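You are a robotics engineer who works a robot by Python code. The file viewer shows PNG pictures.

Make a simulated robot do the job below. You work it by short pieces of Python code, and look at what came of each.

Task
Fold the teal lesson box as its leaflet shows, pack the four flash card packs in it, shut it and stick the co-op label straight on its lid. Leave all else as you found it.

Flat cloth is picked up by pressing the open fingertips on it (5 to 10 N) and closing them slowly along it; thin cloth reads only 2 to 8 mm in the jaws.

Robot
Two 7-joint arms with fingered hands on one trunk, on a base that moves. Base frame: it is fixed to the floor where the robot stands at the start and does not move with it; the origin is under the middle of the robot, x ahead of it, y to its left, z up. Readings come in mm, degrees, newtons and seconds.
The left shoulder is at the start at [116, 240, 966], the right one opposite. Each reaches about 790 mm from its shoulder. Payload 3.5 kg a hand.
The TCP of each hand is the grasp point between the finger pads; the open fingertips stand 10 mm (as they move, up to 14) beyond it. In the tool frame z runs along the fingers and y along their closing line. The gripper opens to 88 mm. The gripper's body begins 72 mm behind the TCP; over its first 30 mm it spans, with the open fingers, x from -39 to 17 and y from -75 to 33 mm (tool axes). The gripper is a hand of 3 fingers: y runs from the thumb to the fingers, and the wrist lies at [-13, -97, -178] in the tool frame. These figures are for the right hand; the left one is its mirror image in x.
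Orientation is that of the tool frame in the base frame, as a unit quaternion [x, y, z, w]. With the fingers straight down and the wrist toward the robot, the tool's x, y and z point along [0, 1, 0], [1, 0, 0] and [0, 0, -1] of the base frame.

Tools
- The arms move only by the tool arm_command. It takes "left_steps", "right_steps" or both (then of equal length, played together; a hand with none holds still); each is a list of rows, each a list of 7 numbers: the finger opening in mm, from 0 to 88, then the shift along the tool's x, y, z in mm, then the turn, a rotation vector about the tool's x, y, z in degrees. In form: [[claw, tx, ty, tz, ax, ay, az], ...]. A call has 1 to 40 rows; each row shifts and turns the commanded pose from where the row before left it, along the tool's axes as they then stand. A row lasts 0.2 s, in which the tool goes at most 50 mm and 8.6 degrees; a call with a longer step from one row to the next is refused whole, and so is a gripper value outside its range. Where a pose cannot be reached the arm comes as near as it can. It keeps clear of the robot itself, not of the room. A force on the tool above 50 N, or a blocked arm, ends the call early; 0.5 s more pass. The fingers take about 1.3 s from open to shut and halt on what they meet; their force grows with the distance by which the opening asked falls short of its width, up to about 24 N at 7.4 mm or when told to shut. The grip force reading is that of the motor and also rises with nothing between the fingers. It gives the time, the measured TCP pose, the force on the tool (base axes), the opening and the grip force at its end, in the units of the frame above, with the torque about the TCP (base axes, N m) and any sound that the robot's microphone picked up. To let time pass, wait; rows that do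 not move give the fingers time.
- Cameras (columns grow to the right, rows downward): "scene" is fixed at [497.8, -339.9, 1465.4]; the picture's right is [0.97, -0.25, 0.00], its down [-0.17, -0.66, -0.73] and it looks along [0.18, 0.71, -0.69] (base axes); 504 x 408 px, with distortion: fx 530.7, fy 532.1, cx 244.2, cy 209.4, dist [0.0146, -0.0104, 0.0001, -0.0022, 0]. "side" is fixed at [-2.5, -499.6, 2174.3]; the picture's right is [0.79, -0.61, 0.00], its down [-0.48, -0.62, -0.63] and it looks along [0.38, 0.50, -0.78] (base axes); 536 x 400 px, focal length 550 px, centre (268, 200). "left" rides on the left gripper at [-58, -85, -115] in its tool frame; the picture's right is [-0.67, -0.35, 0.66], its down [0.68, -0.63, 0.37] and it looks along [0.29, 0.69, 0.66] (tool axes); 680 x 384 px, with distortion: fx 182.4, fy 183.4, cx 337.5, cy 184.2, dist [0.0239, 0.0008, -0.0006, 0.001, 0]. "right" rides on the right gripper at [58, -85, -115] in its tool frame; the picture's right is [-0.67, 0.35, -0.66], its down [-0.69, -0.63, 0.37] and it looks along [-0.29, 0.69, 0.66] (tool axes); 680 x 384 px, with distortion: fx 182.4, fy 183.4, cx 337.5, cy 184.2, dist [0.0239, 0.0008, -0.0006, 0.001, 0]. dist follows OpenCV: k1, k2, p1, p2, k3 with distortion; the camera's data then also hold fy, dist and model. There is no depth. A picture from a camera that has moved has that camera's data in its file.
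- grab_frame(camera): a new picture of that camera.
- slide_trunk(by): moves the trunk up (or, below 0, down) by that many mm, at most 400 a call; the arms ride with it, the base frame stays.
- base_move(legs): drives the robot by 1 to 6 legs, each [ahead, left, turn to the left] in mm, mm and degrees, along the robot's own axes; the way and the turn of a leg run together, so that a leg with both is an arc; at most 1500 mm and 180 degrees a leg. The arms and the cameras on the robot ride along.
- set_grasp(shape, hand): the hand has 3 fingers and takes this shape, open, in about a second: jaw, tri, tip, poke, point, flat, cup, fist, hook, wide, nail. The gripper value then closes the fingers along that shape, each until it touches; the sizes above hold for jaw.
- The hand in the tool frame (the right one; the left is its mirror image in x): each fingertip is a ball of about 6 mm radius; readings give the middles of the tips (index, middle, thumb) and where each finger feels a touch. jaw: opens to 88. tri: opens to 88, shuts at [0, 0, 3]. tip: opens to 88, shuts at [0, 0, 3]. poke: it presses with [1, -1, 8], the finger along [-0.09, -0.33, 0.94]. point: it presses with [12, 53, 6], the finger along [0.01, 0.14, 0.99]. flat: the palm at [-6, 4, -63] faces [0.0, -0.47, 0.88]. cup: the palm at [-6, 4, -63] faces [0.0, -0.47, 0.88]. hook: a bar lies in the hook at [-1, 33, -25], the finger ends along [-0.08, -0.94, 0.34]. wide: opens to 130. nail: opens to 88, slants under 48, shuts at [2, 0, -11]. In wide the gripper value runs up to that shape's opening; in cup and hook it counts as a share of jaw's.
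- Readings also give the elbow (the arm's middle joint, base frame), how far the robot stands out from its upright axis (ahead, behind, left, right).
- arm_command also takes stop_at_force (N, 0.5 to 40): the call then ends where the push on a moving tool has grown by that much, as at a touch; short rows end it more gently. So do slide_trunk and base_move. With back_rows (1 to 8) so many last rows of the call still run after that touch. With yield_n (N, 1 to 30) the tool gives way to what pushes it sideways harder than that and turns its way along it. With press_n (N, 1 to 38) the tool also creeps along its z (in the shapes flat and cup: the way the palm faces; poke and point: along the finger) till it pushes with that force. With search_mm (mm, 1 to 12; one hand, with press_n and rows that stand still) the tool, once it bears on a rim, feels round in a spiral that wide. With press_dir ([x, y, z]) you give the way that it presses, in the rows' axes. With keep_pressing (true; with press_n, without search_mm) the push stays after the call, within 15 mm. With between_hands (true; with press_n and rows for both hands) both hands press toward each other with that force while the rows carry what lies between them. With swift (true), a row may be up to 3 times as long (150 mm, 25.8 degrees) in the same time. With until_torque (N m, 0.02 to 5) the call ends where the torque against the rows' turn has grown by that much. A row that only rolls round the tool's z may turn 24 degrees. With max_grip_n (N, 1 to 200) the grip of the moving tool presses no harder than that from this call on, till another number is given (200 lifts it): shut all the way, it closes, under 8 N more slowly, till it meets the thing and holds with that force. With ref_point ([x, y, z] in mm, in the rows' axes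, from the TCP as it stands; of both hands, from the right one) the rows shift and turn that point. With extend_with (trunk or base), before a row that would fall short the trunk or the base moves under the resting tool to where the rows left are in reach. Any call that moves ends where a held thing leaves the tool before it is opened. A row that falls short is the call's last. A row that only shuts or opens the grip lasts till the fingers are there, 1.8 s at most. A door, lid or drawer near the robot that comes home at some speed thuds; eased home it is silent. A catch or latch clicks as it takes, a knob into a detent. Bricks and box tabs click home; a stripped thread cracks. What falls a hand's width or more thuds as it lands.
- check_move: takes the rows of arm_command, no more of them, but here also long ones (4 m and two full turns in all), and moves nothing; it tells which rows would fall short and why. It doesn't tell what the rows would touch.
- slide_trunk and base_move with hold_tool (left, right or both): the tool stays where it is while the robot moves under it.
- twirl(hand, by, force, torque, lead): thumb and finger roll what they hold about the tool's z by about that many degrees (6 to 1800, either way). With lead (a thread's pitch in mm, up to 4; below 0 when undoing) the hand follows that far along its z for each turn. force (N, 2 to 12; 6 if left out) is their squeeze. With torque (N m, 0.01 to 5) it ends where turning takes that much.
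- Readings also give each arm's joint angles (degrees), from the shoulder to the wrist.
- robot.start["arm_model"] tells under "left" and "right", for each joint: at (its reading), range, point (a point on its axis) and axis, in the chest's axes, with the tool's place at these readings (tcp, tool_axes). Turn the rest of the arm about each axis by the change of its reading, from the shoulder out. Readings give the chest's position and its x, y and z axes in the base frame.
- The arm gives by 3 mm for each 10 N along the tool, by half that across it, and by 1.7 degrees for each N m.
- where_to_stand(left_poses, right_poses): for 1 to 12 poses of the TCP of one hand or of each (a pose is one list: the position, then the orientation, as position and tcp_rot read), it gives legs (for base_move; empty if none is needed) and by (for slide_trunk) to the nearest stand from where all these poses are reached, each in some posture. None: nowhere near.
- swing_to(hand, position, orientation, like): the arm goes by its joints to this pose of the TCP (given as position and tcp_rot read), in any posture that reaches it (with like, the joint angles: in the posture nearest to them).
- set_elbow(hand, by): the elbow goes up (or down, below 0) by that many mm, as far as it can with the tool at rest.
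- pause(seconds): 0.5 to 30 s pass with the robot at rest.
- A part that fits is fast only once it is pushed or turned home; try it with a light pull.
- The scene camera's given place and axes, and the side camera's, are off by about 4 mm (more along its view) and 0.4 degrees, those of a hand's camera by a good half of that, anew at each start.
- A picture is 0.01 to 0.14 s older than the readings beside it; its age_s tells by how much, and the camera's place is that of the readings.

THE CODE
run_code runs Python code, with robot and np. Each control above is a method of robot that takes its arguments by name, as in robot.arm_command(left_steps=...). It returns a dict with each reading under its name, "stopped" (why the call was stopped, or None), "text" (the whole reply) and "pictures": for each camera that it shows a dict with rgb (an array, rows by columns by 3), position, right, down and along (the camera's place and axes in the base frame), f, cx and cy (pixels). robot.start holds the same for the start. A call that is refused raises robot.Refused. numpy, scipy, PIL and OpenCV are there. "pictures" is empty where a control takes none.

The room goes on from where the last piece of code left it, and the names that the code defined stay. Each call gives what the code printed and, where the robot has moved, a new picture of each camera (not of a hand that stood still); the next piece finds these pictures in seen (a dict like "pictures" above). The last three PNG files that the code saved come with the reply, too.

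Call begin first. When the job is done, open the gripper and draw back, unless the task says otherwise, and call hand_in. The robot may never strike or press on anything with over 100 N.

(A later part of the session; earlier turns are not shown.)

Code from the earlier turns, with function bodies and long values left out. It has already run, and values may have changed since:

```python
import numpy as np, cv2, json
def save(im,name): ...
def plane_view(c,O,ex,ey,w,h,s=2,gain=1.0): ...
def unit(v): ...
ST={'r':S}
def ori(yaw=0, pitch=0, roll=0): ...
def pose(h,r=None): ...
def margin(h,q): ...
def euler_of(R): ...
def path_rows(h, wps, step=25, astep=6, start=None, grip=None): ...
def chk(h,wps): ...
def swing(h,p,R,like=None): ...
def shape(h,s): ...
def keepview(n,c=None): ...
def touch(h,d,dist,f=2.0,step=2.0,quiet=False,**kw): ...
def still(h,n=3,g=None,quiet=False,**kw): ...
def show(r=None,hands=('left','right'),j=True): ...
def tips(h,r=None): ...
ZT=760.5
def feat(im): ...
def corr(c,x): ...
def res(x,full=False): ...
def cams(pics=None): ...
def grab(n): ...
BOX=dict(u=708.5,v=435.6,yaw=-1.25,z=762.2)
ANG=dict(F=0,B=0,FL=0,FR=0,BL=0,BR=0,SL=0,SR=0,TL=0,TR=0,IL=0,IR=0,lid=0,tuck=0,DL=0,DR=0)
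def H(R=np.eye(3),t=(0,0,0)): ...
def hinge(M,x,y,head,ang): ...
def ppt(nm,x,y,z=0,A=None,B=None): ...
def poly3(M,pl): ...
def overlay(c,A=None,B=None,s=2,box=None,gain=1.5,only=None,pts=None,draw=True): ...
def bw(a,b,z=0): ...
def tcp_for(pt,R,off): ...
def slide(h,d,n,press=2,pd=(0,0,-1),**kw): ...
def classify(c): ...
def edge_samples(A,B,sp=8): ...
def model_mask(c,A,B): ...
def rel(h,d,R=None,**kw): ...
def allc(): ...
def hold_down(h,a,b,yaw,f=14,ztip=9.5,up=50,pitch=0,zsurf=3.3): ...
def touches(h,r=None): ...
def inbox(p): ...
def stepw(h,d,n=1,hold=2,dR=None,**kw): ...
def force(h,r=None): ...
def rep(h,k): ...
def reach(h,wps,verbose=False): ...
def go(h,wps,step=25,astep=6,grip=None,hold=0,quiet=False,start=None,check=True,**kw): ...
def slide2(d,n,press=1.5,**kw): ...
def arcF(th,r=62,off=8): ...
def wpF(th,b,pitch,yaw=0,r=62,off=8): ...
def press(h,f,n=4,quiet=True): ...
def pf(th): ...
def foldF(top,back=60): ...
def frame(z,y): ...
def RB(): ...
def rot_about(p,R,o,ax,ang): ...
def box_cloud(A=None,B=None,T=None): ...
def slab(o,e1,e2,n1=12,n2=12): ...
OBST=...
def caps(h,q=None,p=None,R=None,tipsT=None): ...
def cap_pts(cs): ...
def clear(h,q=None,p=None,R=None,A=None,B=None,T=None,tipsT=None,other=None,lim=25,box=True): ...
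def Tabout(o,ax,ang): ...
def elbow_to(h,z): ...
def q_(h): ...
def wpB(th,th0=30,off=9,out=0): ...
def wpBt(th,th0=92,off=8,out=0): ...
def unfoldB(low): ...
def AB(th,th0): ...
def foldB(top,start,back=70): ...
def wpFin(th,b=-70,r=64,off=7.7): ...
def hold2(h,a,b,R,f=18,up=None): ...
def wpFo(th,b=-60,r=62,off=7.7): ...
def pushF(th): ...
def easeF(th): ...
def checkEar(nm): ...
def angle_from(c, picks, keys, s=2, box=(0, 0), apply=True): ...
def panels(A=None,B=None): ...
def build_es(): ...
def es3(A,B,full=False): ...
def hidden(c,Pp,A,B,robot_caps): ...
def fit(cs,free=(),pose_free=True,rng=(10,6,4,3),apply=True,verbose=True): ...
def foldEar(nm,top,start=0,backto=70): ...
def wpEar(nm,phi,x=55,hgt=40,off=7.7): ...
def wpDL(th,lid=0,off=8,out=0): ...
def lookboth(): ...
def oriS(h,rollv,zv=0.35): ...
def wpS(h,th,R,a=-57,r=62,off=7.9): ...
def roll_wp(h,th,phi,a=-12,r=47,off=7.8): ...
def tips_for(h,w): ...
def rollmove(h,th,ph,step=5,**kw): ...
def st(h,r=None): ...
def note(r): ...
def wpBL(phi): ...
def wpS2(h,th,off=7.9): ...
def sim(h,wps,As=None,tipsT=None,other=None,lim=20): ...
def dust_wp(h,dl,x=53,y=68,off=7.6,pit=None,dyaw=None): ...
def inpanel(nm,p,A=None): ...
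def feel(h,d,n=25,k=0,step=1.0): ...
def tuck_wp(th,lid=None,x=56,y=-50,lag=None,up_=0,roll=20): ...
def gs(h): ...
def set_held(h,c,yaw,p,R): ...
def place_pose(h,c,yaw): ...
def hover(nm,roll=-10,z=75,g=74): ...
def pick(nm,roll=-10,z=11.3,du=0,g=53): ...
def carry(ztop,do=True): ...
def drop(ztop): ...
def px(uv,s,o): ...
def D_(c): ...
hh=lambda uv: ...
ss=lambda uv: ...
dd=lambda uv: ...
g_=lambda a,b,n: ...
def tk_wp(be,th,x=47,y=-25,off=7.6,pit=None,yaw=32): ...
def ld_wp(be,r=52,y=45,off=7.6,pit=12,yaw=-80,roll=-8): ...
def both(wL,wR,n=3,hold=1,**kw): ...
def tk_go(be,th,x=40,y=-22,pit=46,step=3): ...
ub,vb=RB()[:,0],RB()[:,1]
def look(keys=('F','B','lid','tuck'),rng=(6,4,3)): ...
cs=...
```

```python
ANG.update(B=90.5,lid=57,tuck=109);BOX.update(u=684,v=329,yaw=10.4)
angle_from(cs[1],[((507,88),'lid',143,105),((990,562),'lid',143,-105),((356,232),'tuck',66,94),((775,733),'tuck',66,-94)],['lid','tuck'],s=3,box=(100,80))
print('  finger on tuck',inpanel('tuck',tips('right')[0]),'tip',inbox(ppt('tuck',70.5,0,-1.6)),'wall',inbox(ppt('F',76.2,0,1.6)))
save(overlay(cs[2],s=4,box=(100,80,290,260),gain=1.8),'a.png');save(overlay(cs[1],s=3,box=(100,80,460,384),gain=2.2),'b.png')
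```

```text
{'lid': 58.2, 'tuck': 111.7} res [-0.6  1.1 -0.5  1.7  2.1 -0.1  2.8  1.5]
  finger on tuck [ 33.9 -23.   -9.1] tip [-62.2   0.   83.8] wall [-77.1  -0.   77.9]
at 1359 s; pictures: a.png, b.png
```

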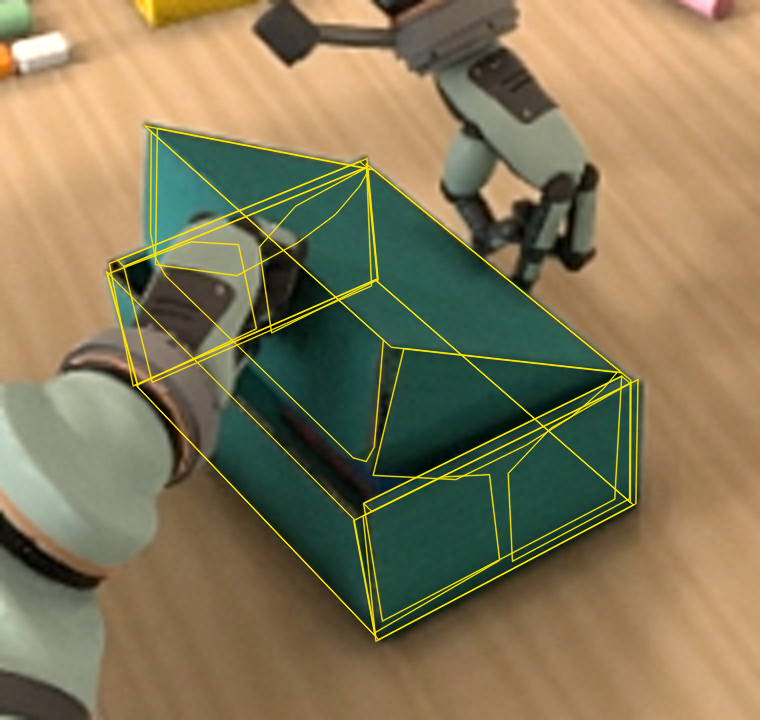

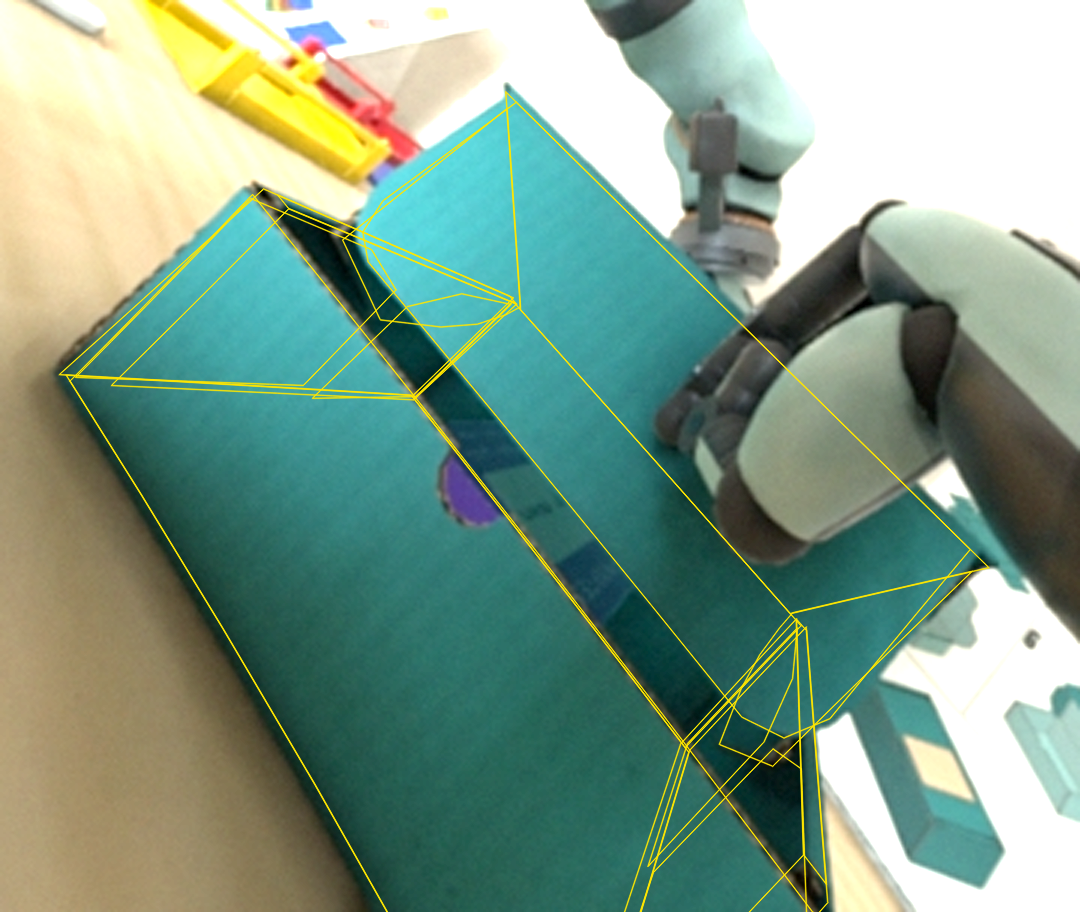

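```python
p_now=ppt('tuck',34,-23,-7.6)
for be,th in ((61,109),(64,107),(67,105),(70,103)):
    p_new=ppt('tuck',34,-23,-7.6,{'lid':be,'tuck':th})
    stepw('right',p_new-p_now,3,1);p_now=p_new;print(be,end=' ');rep('right',0)
ANG.update(lid=69,tuck=103)
allc();cs=look()
save(overlay(cs[2],s=4,box=(100,80,290,260),gain=1.8),'a.png');save(overlay(cs[1],s=3,box=(100,80,460,384),gain=2.2),'b.png')
```

```text
61 tip [-67.7 -22.6 114.4] tcp [-60.9 -22.2 118.6] F [-2.8 -0.9  2.6] w 0.0 touch [-61.3 -23.6 108.8] 
64 tip [-71.9 -24.  108.2] tcp [-65.1 -23.6 112.4] F [-3.7 -1.7  1.5] w 0.0 touch [-66.2 -25.  102.6] 
67 tip [-73.4 -23.6 103. ] tcp [-65.9 -22.8 106.8] F [-5.9 -0.6  2.9] w 0.0 touch [-68.4 -24.4  98.3] 
70 tip [-75.4 -23.   96.5] tcp [-70.2 -23.4  99.7] F [-6.9 -2.   4.3] w 0.0 touch [-71.2 -25.6  91.2] 
fit u 685.9(0.2) v 328.6(0.3) yaw 10.6(0.2) F 86.4(0.7) B 90.5(0.3) lid 70.6(0.6) tuck 93.5(1.5) n [38, 66, 162, 154] med 0.52
  finger on tuck [ 31.6 -22.1  -7.1] tip [-82.2  -0.   57.5] wall [-77.2  -0.   77.8]
at 1364 s; pictures: scene, right, side, a.png, b.png
```

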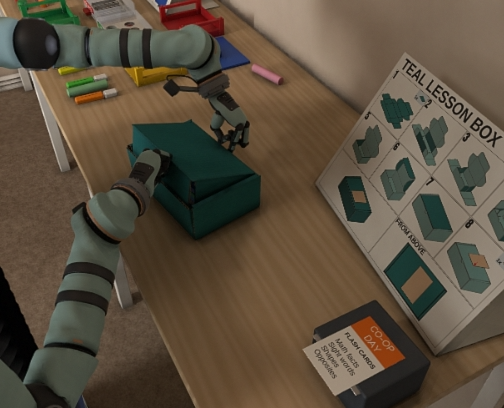

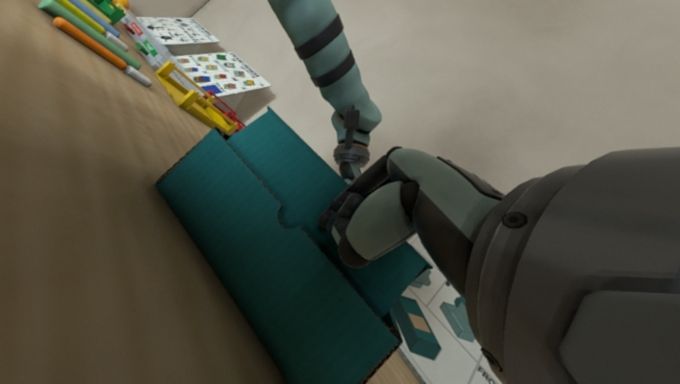

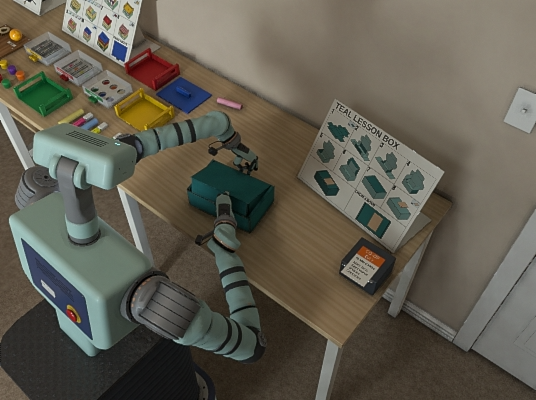

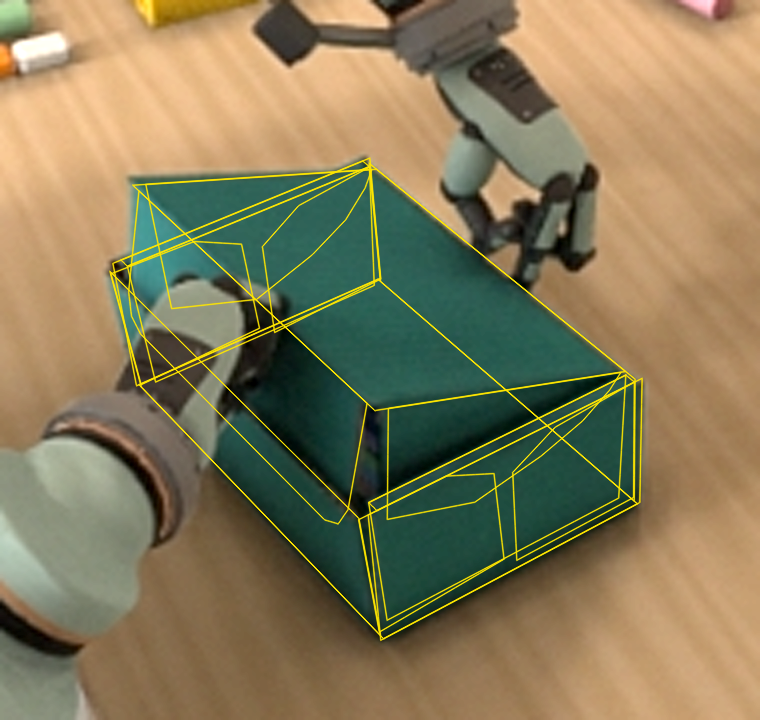

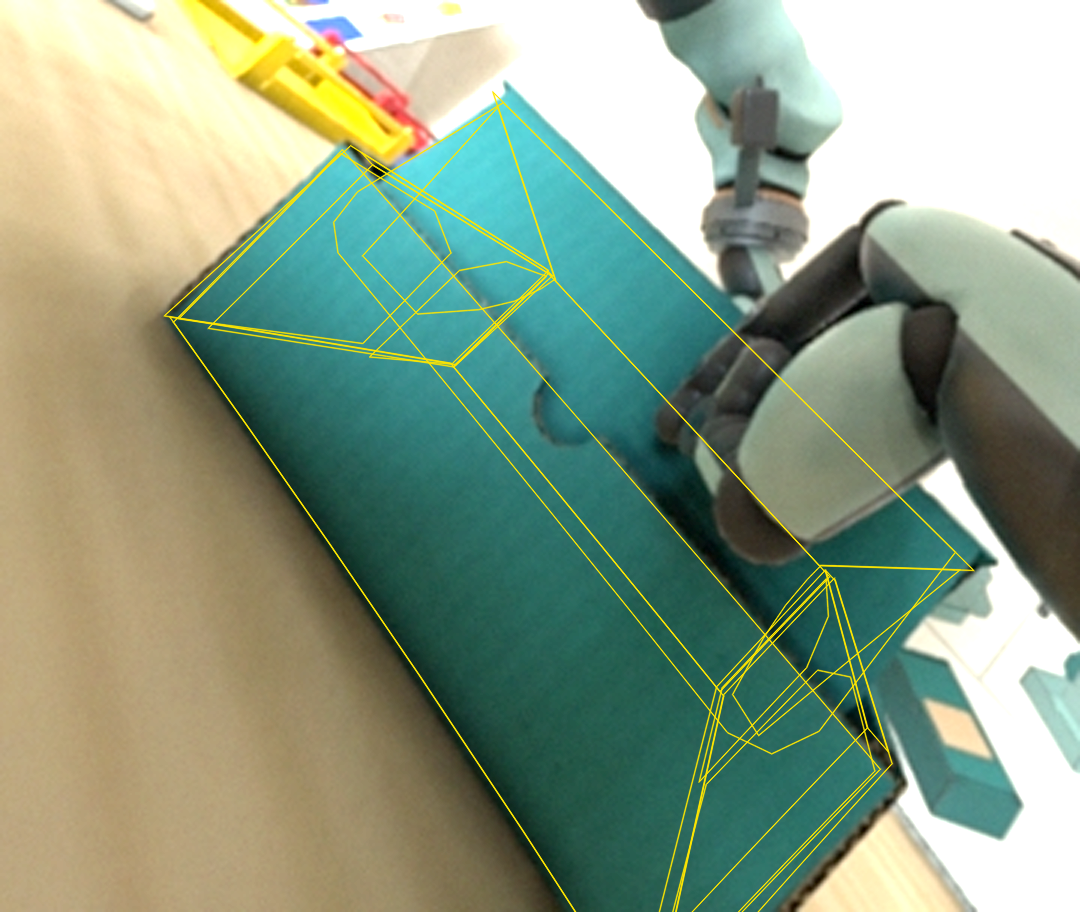

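```python
ANG.update(lid=69,tuck=101)
stepw('right',-ub*2.5,2,1);rep('right',0)
kw1=dict(y=35,pit=8,yaw=-68,roll=0)
go('left',[(pose('left')[0]+ub*4+[0,0,45],pose('left')[1]),ld_wp(69,r=60,off=30,**kw1),ld_wp(69,r=112,off=18,**kw1)],step=20,quiet=True,hold=1);rep('left',0);rep('right',0)
print(clear('left',q_('left'),*pose('left'),other=caps('right',q_('right'),*pose('right'))))
touch('left',(0,0,-1),18,1.2,1.5,quiet=True);rep('left',0);rep('right',0)
```

```text
tip [-74.7 -21.   94.8] tcp [-73.8 -22.4  97.8] F [-4.5 -1.5  1.7] w 0.0 touch [-67.6 -21.4  92.3] 
tip [-27.4  36.3 134.2] tcp [-25.   36.3 137.1] F [2.1 0.5 2.8] w 0.0 touch [-27.9  32.3 130.2] 
tip [-73.1 -18.4  95.3] tcp [-72.8 -20.7  96.1] F [ 0.2 -0.6  0.3] w 0.0 touch None 
{'fing': ('lid', 9), 'thumb': ('lid', 24)}
tip [-28.   36.3 133.7] tcp [-25.6  36.2 136.6] F [0.2 0.1 0. ] w 0.0 touch None stopped in row 2 (left hand): the force on the tool changed by as much as was asked; the commanded pose now lies on the row's line, as far along as the tool got
tip [-72.9 -18.5  95.2] tcp [-72.7 -20.8  96. ] F [ 0.5 -0.6 -0.5] w 0.0 touch None stopped in row 2 (left hand): the force on the tool changed by as much as was asked; the commanded pose now lies on the row's line, as far along as the tool got
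at 1369 s; pictures: scene, left, side
```

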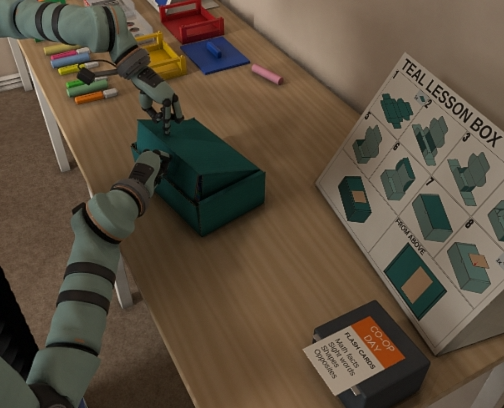

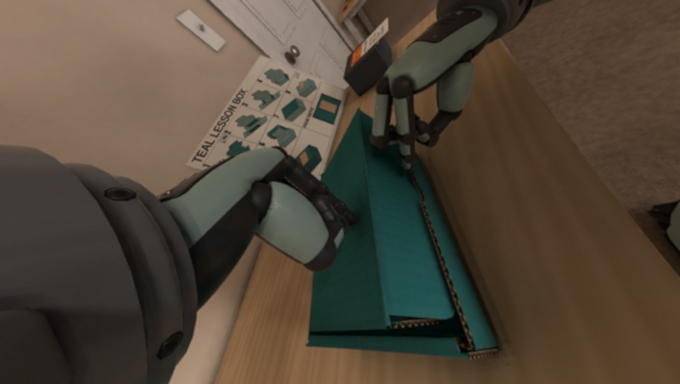

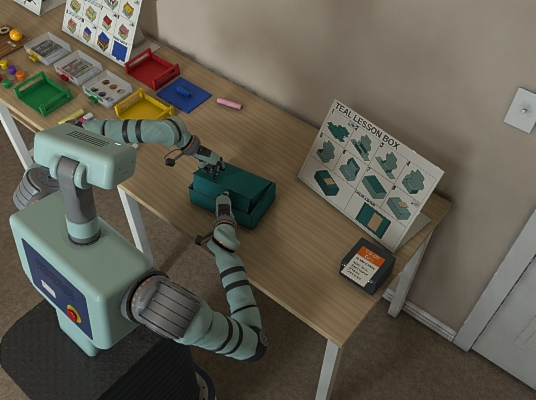

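```python
go('right',[(pose('right')[0]-ub*25+[0,0,5],pose('right')[1]),(bw(-120,-120,170),ori(BOX['yaw']+25,15))],quiet=True,hold=2)
BOX['u']+=8;ANG.update(lid=68,tuck=100,F=85)
allc();cs=look(rng=(8,5,3))
print(inpanel('lid',tips('left')[0]))
save(overlay(cs[2],s=4,box=(100,80,290,260),gain=1.8),'a.png');save(overlay(cs[0],s=3,box=(260,60,560,384),gain=2.2),'b.png');save(overlay(cs[1],s=3,box=(100,60,460,340),gain=2.2),'c.png')
```

```text
fit u 696.4(0.2) v 332.2(0.3) yaw 11.8(0.1) F 86.0(0.2) B 91.7(0.3) lid 66.9(0.4) tuck 103.9(0.4) n [146, 94, 151, 119] med 0.4
  finger on tuck [ -28.4 -117.4  -77.8] tip [-72.3   0.   61.2] wall [-77.7   0.   77.8]
[121.2  34.1 -11.3]
at 1371 s; pictures: scene, right, side, a.png, b.png, c.png
```

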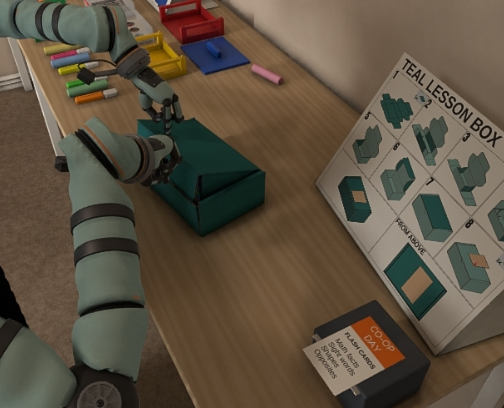

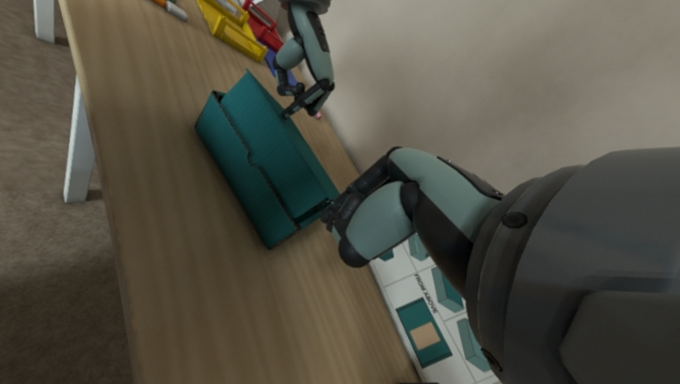

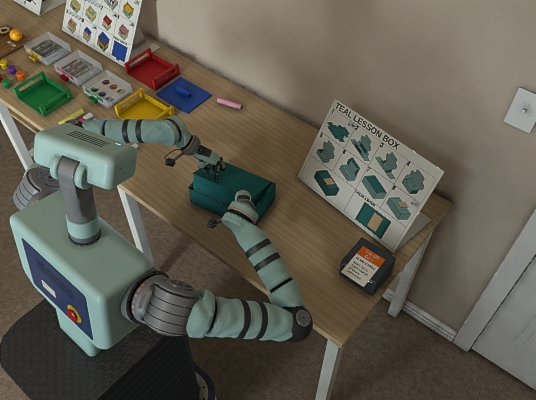

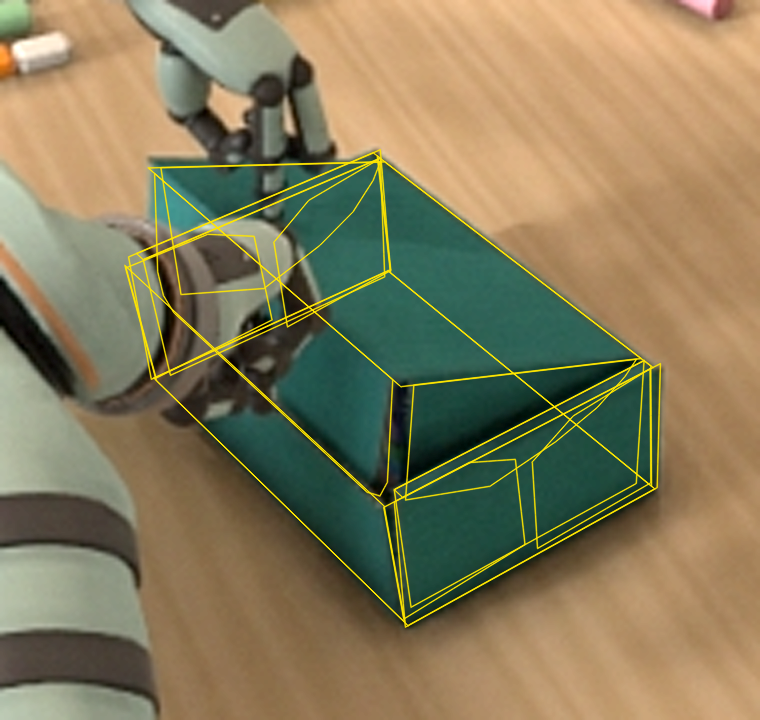

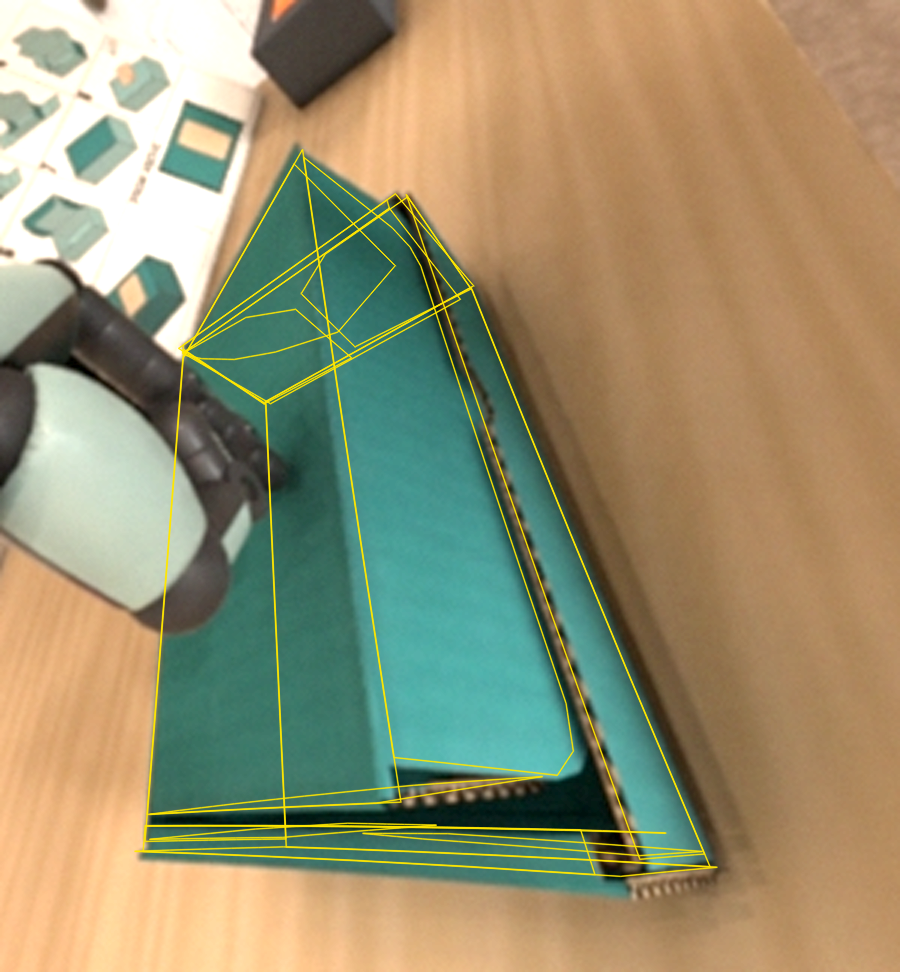

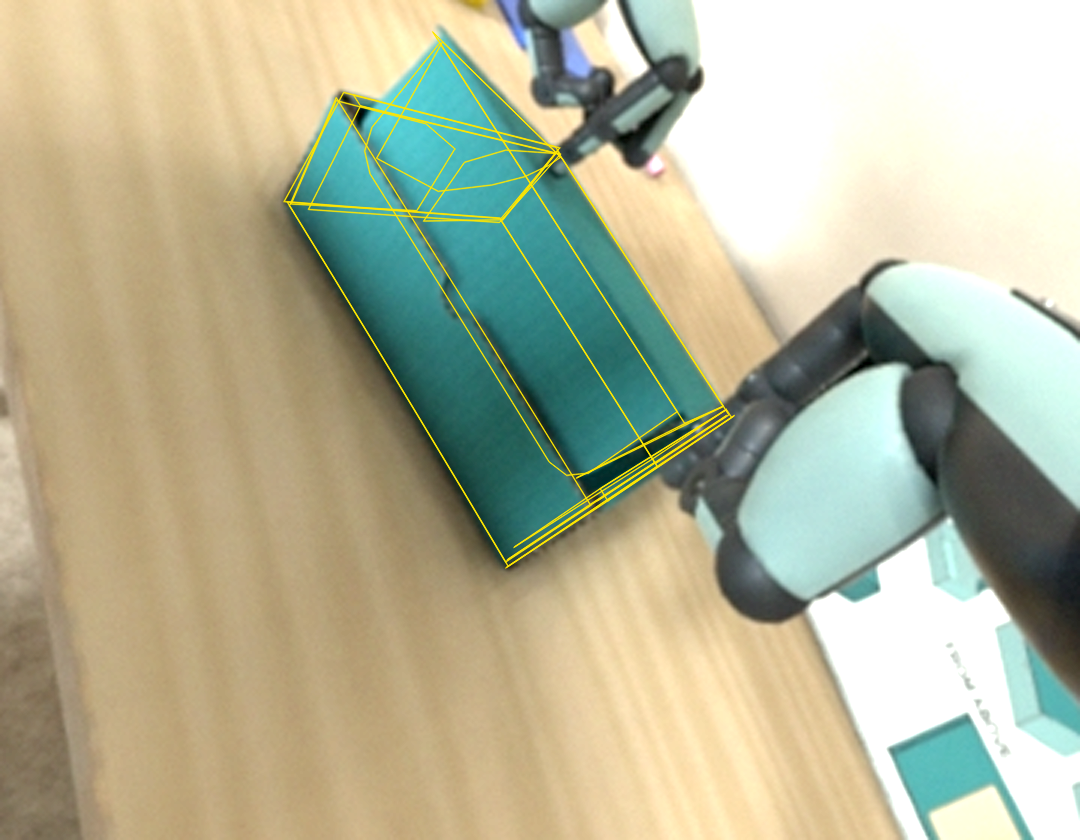

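```python
ub,vb=RB()[:,0],RB()[:,1]
kw1=dict(y=33,pit=8,yaw=-70,roll=0)
for be in (68,72,76,80,84,87):
    go('left',[ld_wp(be,r=121,off=7.6,**kw1)],step=4,quiet=True,hold=2);print(be,end=' ');rep('left',0)
    if np.linalg.norm(force('left'))>12: break
ANG.update(lid=be-1,tuck=92)
allc();cs=look(keys=('F','B','lid'))
print(inpanel('lid',tips('left')[0]))
save(overlay(cs[2],s=4,box=(100,80,290,260),gain=1.8,draw=False),'a.png');save(overlay(cs[1],s=3,box=(100,60,460,340),gain=2.2,draw=False),'c.png')
```

```text
68 tip [-39.9  34.2 128.2] tcp [-37.4  34.8 130.6] F [-0.2 -0.1  1.3] w 0.0 touch [-40.   30.7 122.8] 
72 tip [-42.3  32.6 121. ] tcp [-40.   33.9 123.8] F [0.8 1.2 1.3] w 0.0 touch [-42.7  27.9 115.2] 
76 tip [-44.1  32.7 109.7] tcp [-42.9  33.8 112.4] F [0.9 0.9 1.2] w 0.0 touch [-45.2  27.1 103.8] 
80 tip [-46.1  31.3 104.3] tcp [-44.3  32.2 107.6] F [ 0.2 -0.3  1.9] w 0.0 touch [-46.5  26.2  99.6] 
84 tip [-50.5  33.6  92.8] tcp [-48.5  33.5  95.2] F [ 0.4 -0.3  0.1] w 0.0 touch None 
87 tip [-49.   33.9  91.7] tcp [-46.4  35.1  93.9] F [-0.2  0.6  1.2] w 0.0 touch [-49.3  30.2  84.6] 
fit u 697.4(0.2) v 333.0(0.3) yaw 11.6(0.1) F 85.7(0.3) B 92.7(0.4) lid 84.8(0.5) n [110, 115, 154, 138] med 0.57
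  finger on tuck [ -84.5 -118.4  -63.9] tip [-74.7   0.   14.2] wall [-78.1  -0.   77.8]
[121.   33.3  -8. ]
at 1377 s; pictures: scene, left, side, a.png, c.png
```

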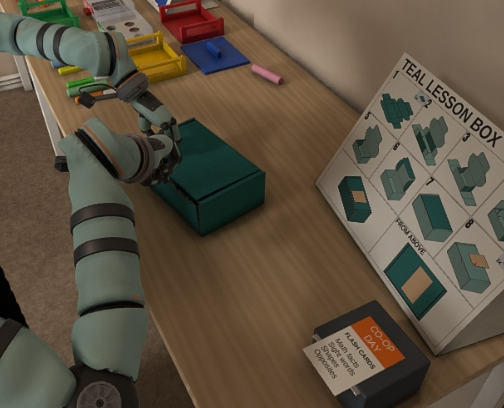

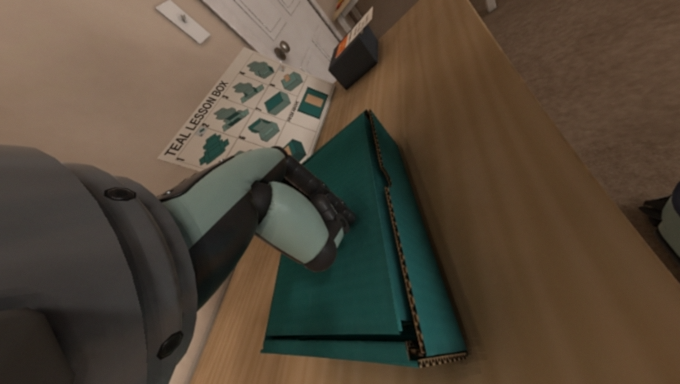

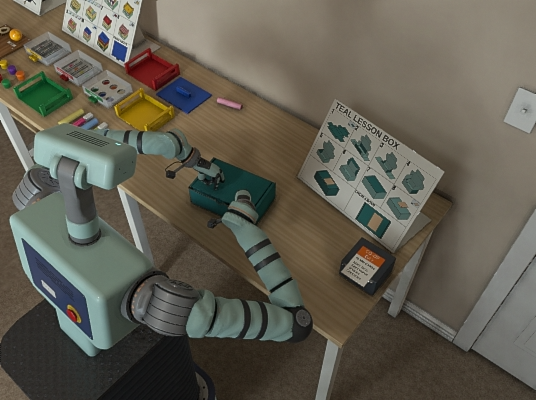

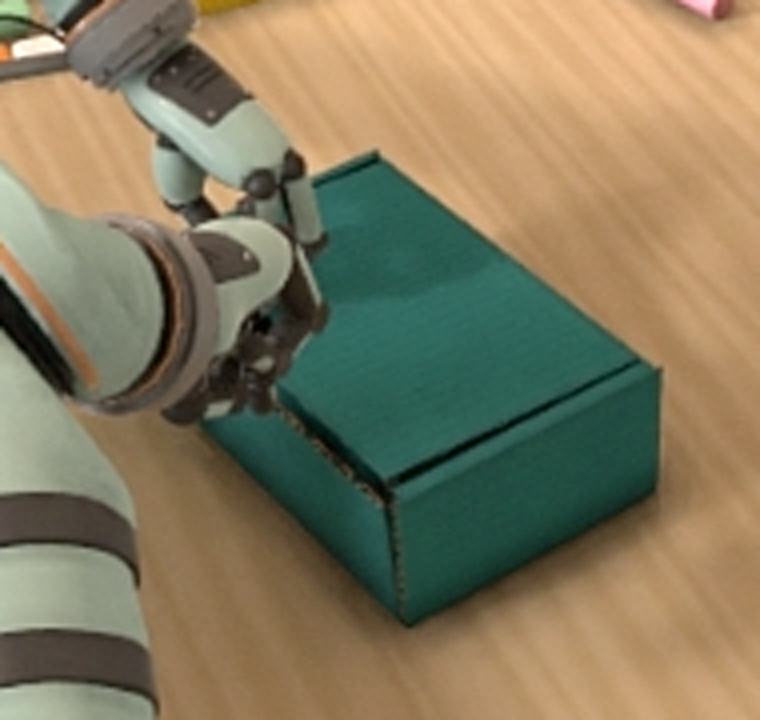

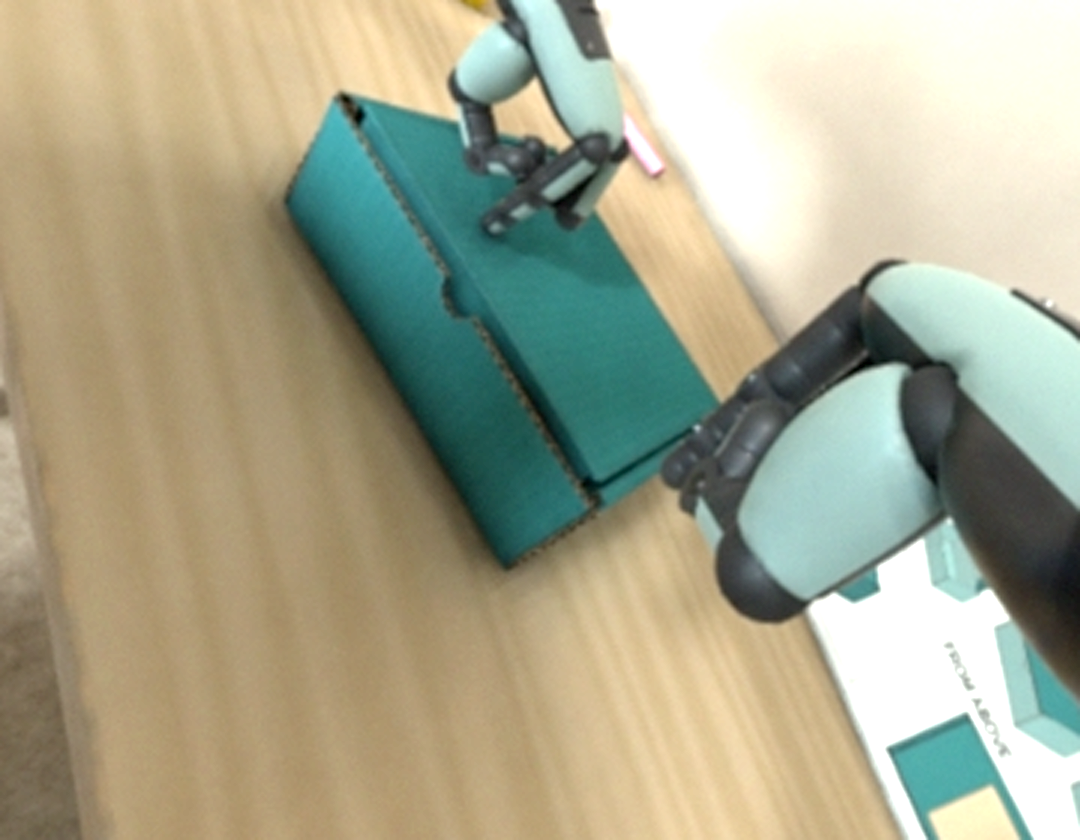

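```python
for i in range(9):
    stepw('left',(0,0,-1.5),1,2);rep('left',0)
    if force('left')[2]>5.5 or inbox(tips('left')[0])[2]<80: break
for i in range(4):
    stepw('left',(0,0,3),2,2);rep('left',0)
```

```text
tip [-48.8  31.9  87.4] tcp [-47.6  34.1  90.3] F [-0.1  0.4  1.3] w 0.0 touch [-49.7  29.2  81.9] 
tip [-49.1  33.7  87.8] tcp [-47.1  33.9  89.8] F [ 0.5 -0.2  1.1] w 0.0 touch [-48.9  28.7  82.6] 
tip [-47.8  31.2  84.7] tcp [-46.9  33.6  87.8] F [-0.4  0.   1.5] w 0.0 touch [-48.4  27.3  78.6] 
tip [-49.3  31.9  83.4] tcp [-48.3  34.3  86.5] F [0.1 0.1 1.3] w 0.0 touch [-50.6  27.7  78. ] 
tip [-50.5  32.5  81.2] tcp [-47.9  34.   84.3] F [-0.1 -0.1  0.5] w 0.0 touch [-49.7  29.   75.3] 
tip [-47.3  32.8  82.6] tcp [-45.8  33.9  84.4] F [ 0.2 -0.8  2.5] w 0.0 touch [-48.   28.6  76.4] 
tip [-47.4  32.7  82.5] tcp [-45.8  33.9  84.3] F [0.7 0.5 6.6] w 0.0 touch [-48.4  28.2  75.4] 
tip [-47.2  33.5  82.9] tcp [-46.2  33.7  84.5] F [-0.2  0.3  0.2] w 0.0 touch None 
tip [-48.6  33.4  84.7] tcp [-47.6  33.5  86.3] F [-0.2  0.3 -0.1] w 0.0 touch None 
tip [-48.4  34.6  86.8] tcp [-47.   35.1  88.7] F [-0.3  0.3  0.2] w 0.0 touch None 
tip [-48.2  33.   90.9] tcp [-46.8  33.6  92.8] F [-0.3  0.2  0.6] w 0.0 touch None
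at 1387 s; pictures: scene, side
```

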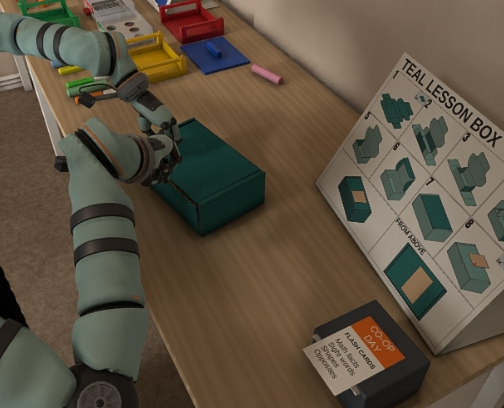

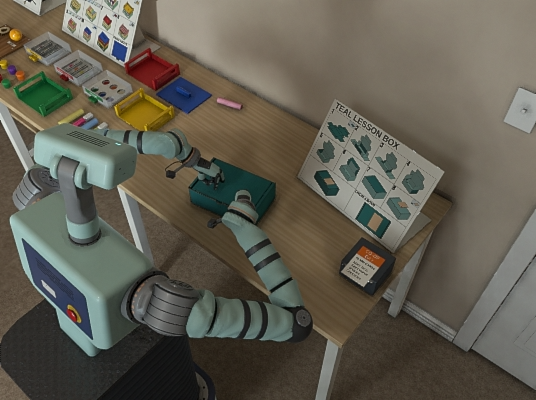

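```python
go('left',[(pose('left')[0]+[0,0,40],pose('left')[1]),(bw(-30,170,190),ori(-50,5))],quiet=True)
go('right',[(bw(-80,-190,190),ori(BOX['yaw']+35,5))],quiet=True)
note(robot.pause(seconds=5))
ANG.update(B=92,lid=89.5,tuck=89)
allc();cs=allc();fit(cs,['F','B','lid'],rng=(6,4,3))
save(overlay(cs[2],s=5,box=(120,100,290,250),gain=1.8,draw=False),'a.png');save(overlay(cs[1],s=3,box=(100,0,460,280),gain=2.2,draw=False),'b.png');save(overlay(cs[0],s=3,box=(260,20,620,300),gain=2.2,draw=False),'c.png')
```

```text
fit u 696.8(0.2) v 332.4(0.3) yaw 11.5(0.1) F 85.4(0.3) B 92.2(0.3) lid 86.0(0.3) n [141, 207, 65, 197] med 0.54
at 1395 s; pictures: scene, right, left, side, a.png, b.png, c.png
```

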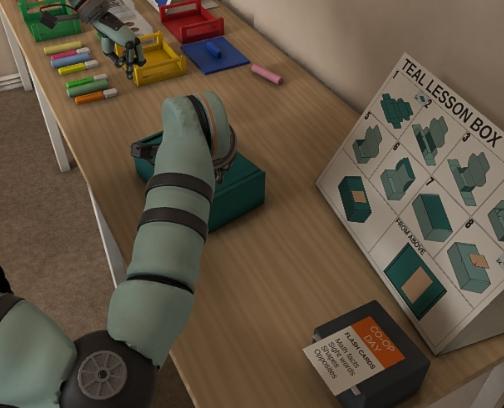

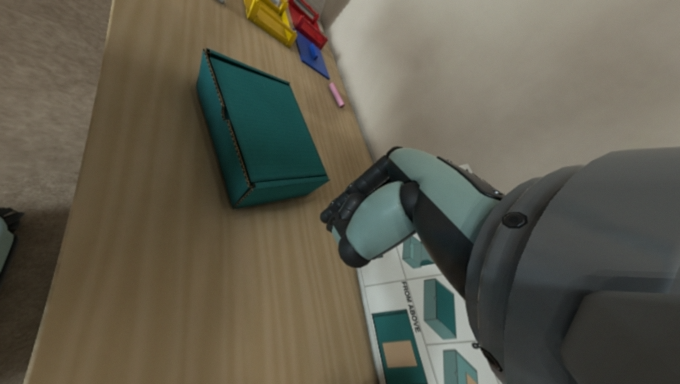

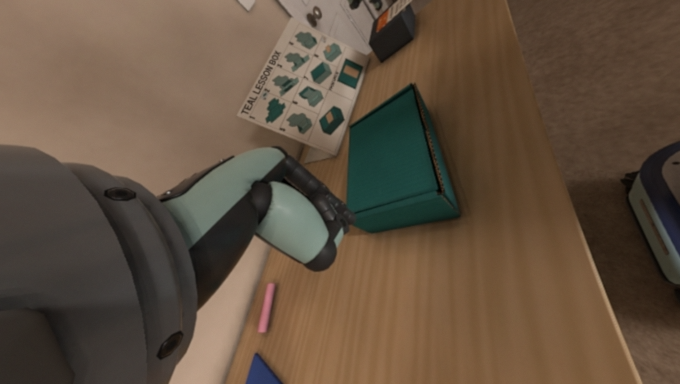

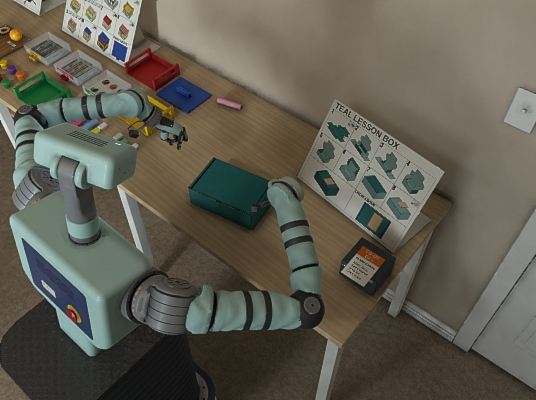

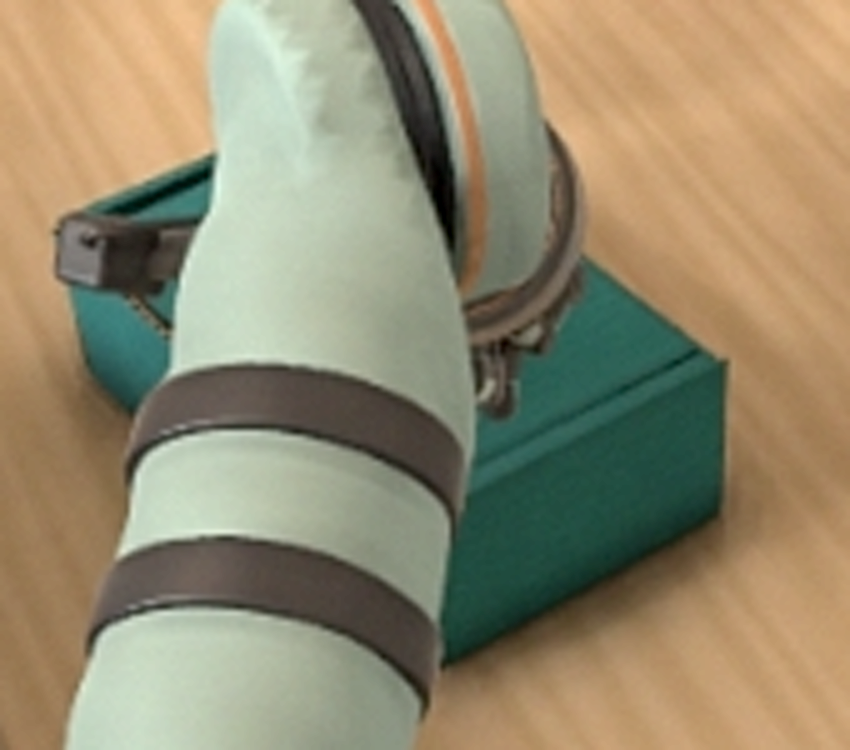

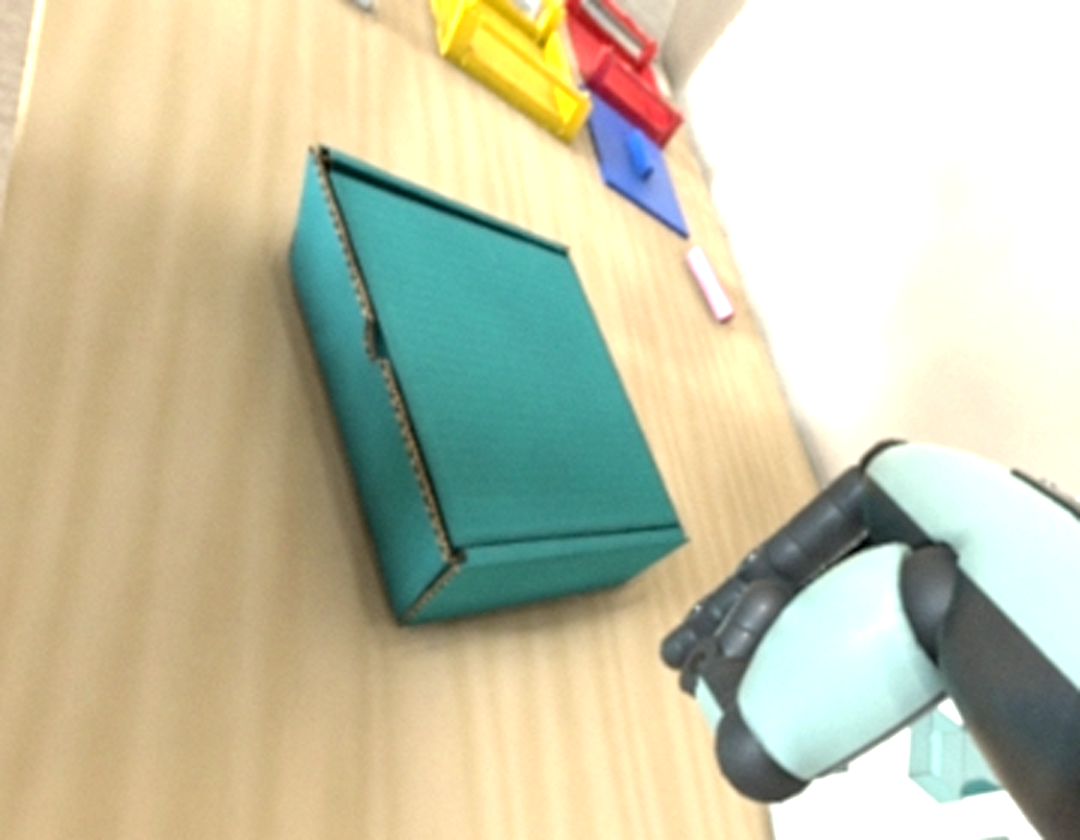

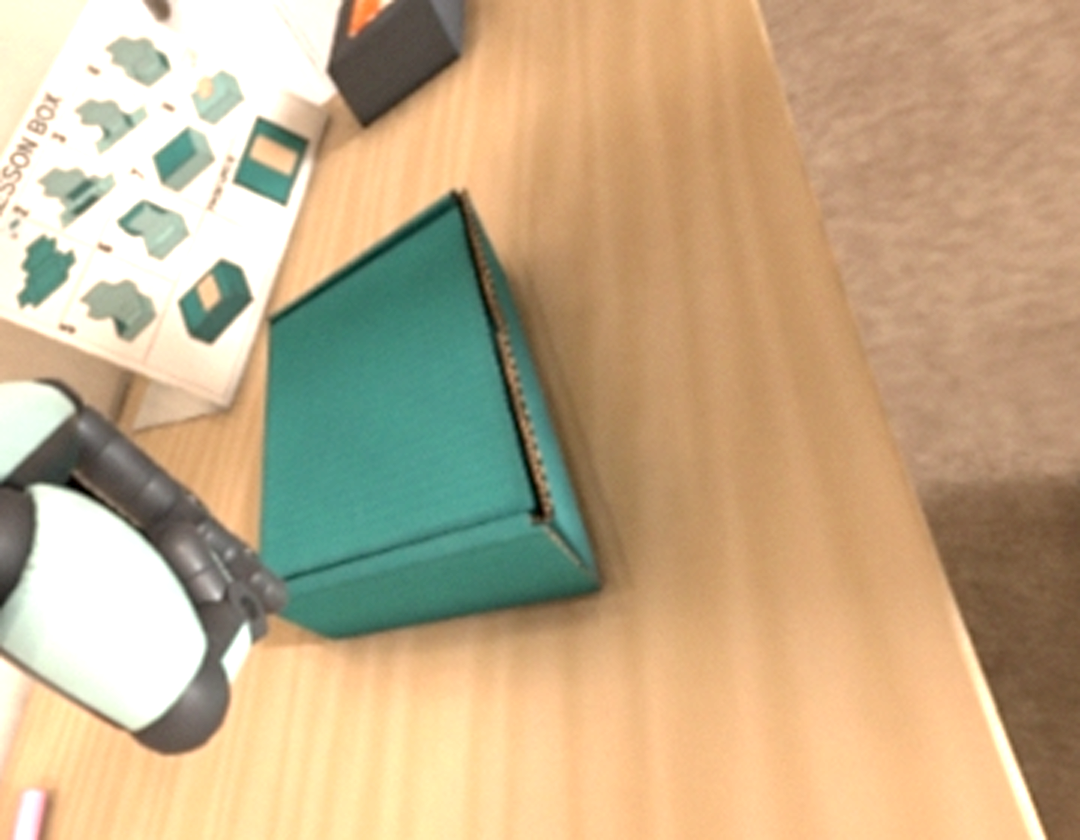

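```python
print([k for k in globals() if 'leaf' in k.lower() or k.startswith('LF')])
lf=OBST['leaflet'];cen=lf.mean(0);U_,S__,Vt=np.linalg.svd(lf-cen);nrm=Vt[2]*np.sign(Vt[2][2]);print(cen,nrm,S__)
go('right',[(np.array([720,40,ZT+190.]),ori(-30,10)),(np.array([790,-30,ZT+170.]),ori(-35,15))],quiet=True,hold=2)
print(clear('right',q_('right'),*pose('right'),lim=60))
grab('right');c1=grab('right');c2=grab('scene')
O=np.array([912,234,ZT]);ex=unit(np.array([868,-182,ZT])-O);ey=unit(np.cross(nrm,ex));ey*=np.sign(ey[2]);print(ex,ey)
im=np.vstack([plane_view(c,O+ey*200,ex,-ey,430,200,s=3,gain=1.3) for c in (c1,c2)]);save(im,'a.png')
```

```text
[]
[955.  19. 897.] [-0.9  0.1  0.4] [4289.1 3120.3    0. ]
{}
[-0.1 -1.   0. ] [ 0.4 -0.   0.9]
at 1399 s; pictures: scene, right, side, a.png
```

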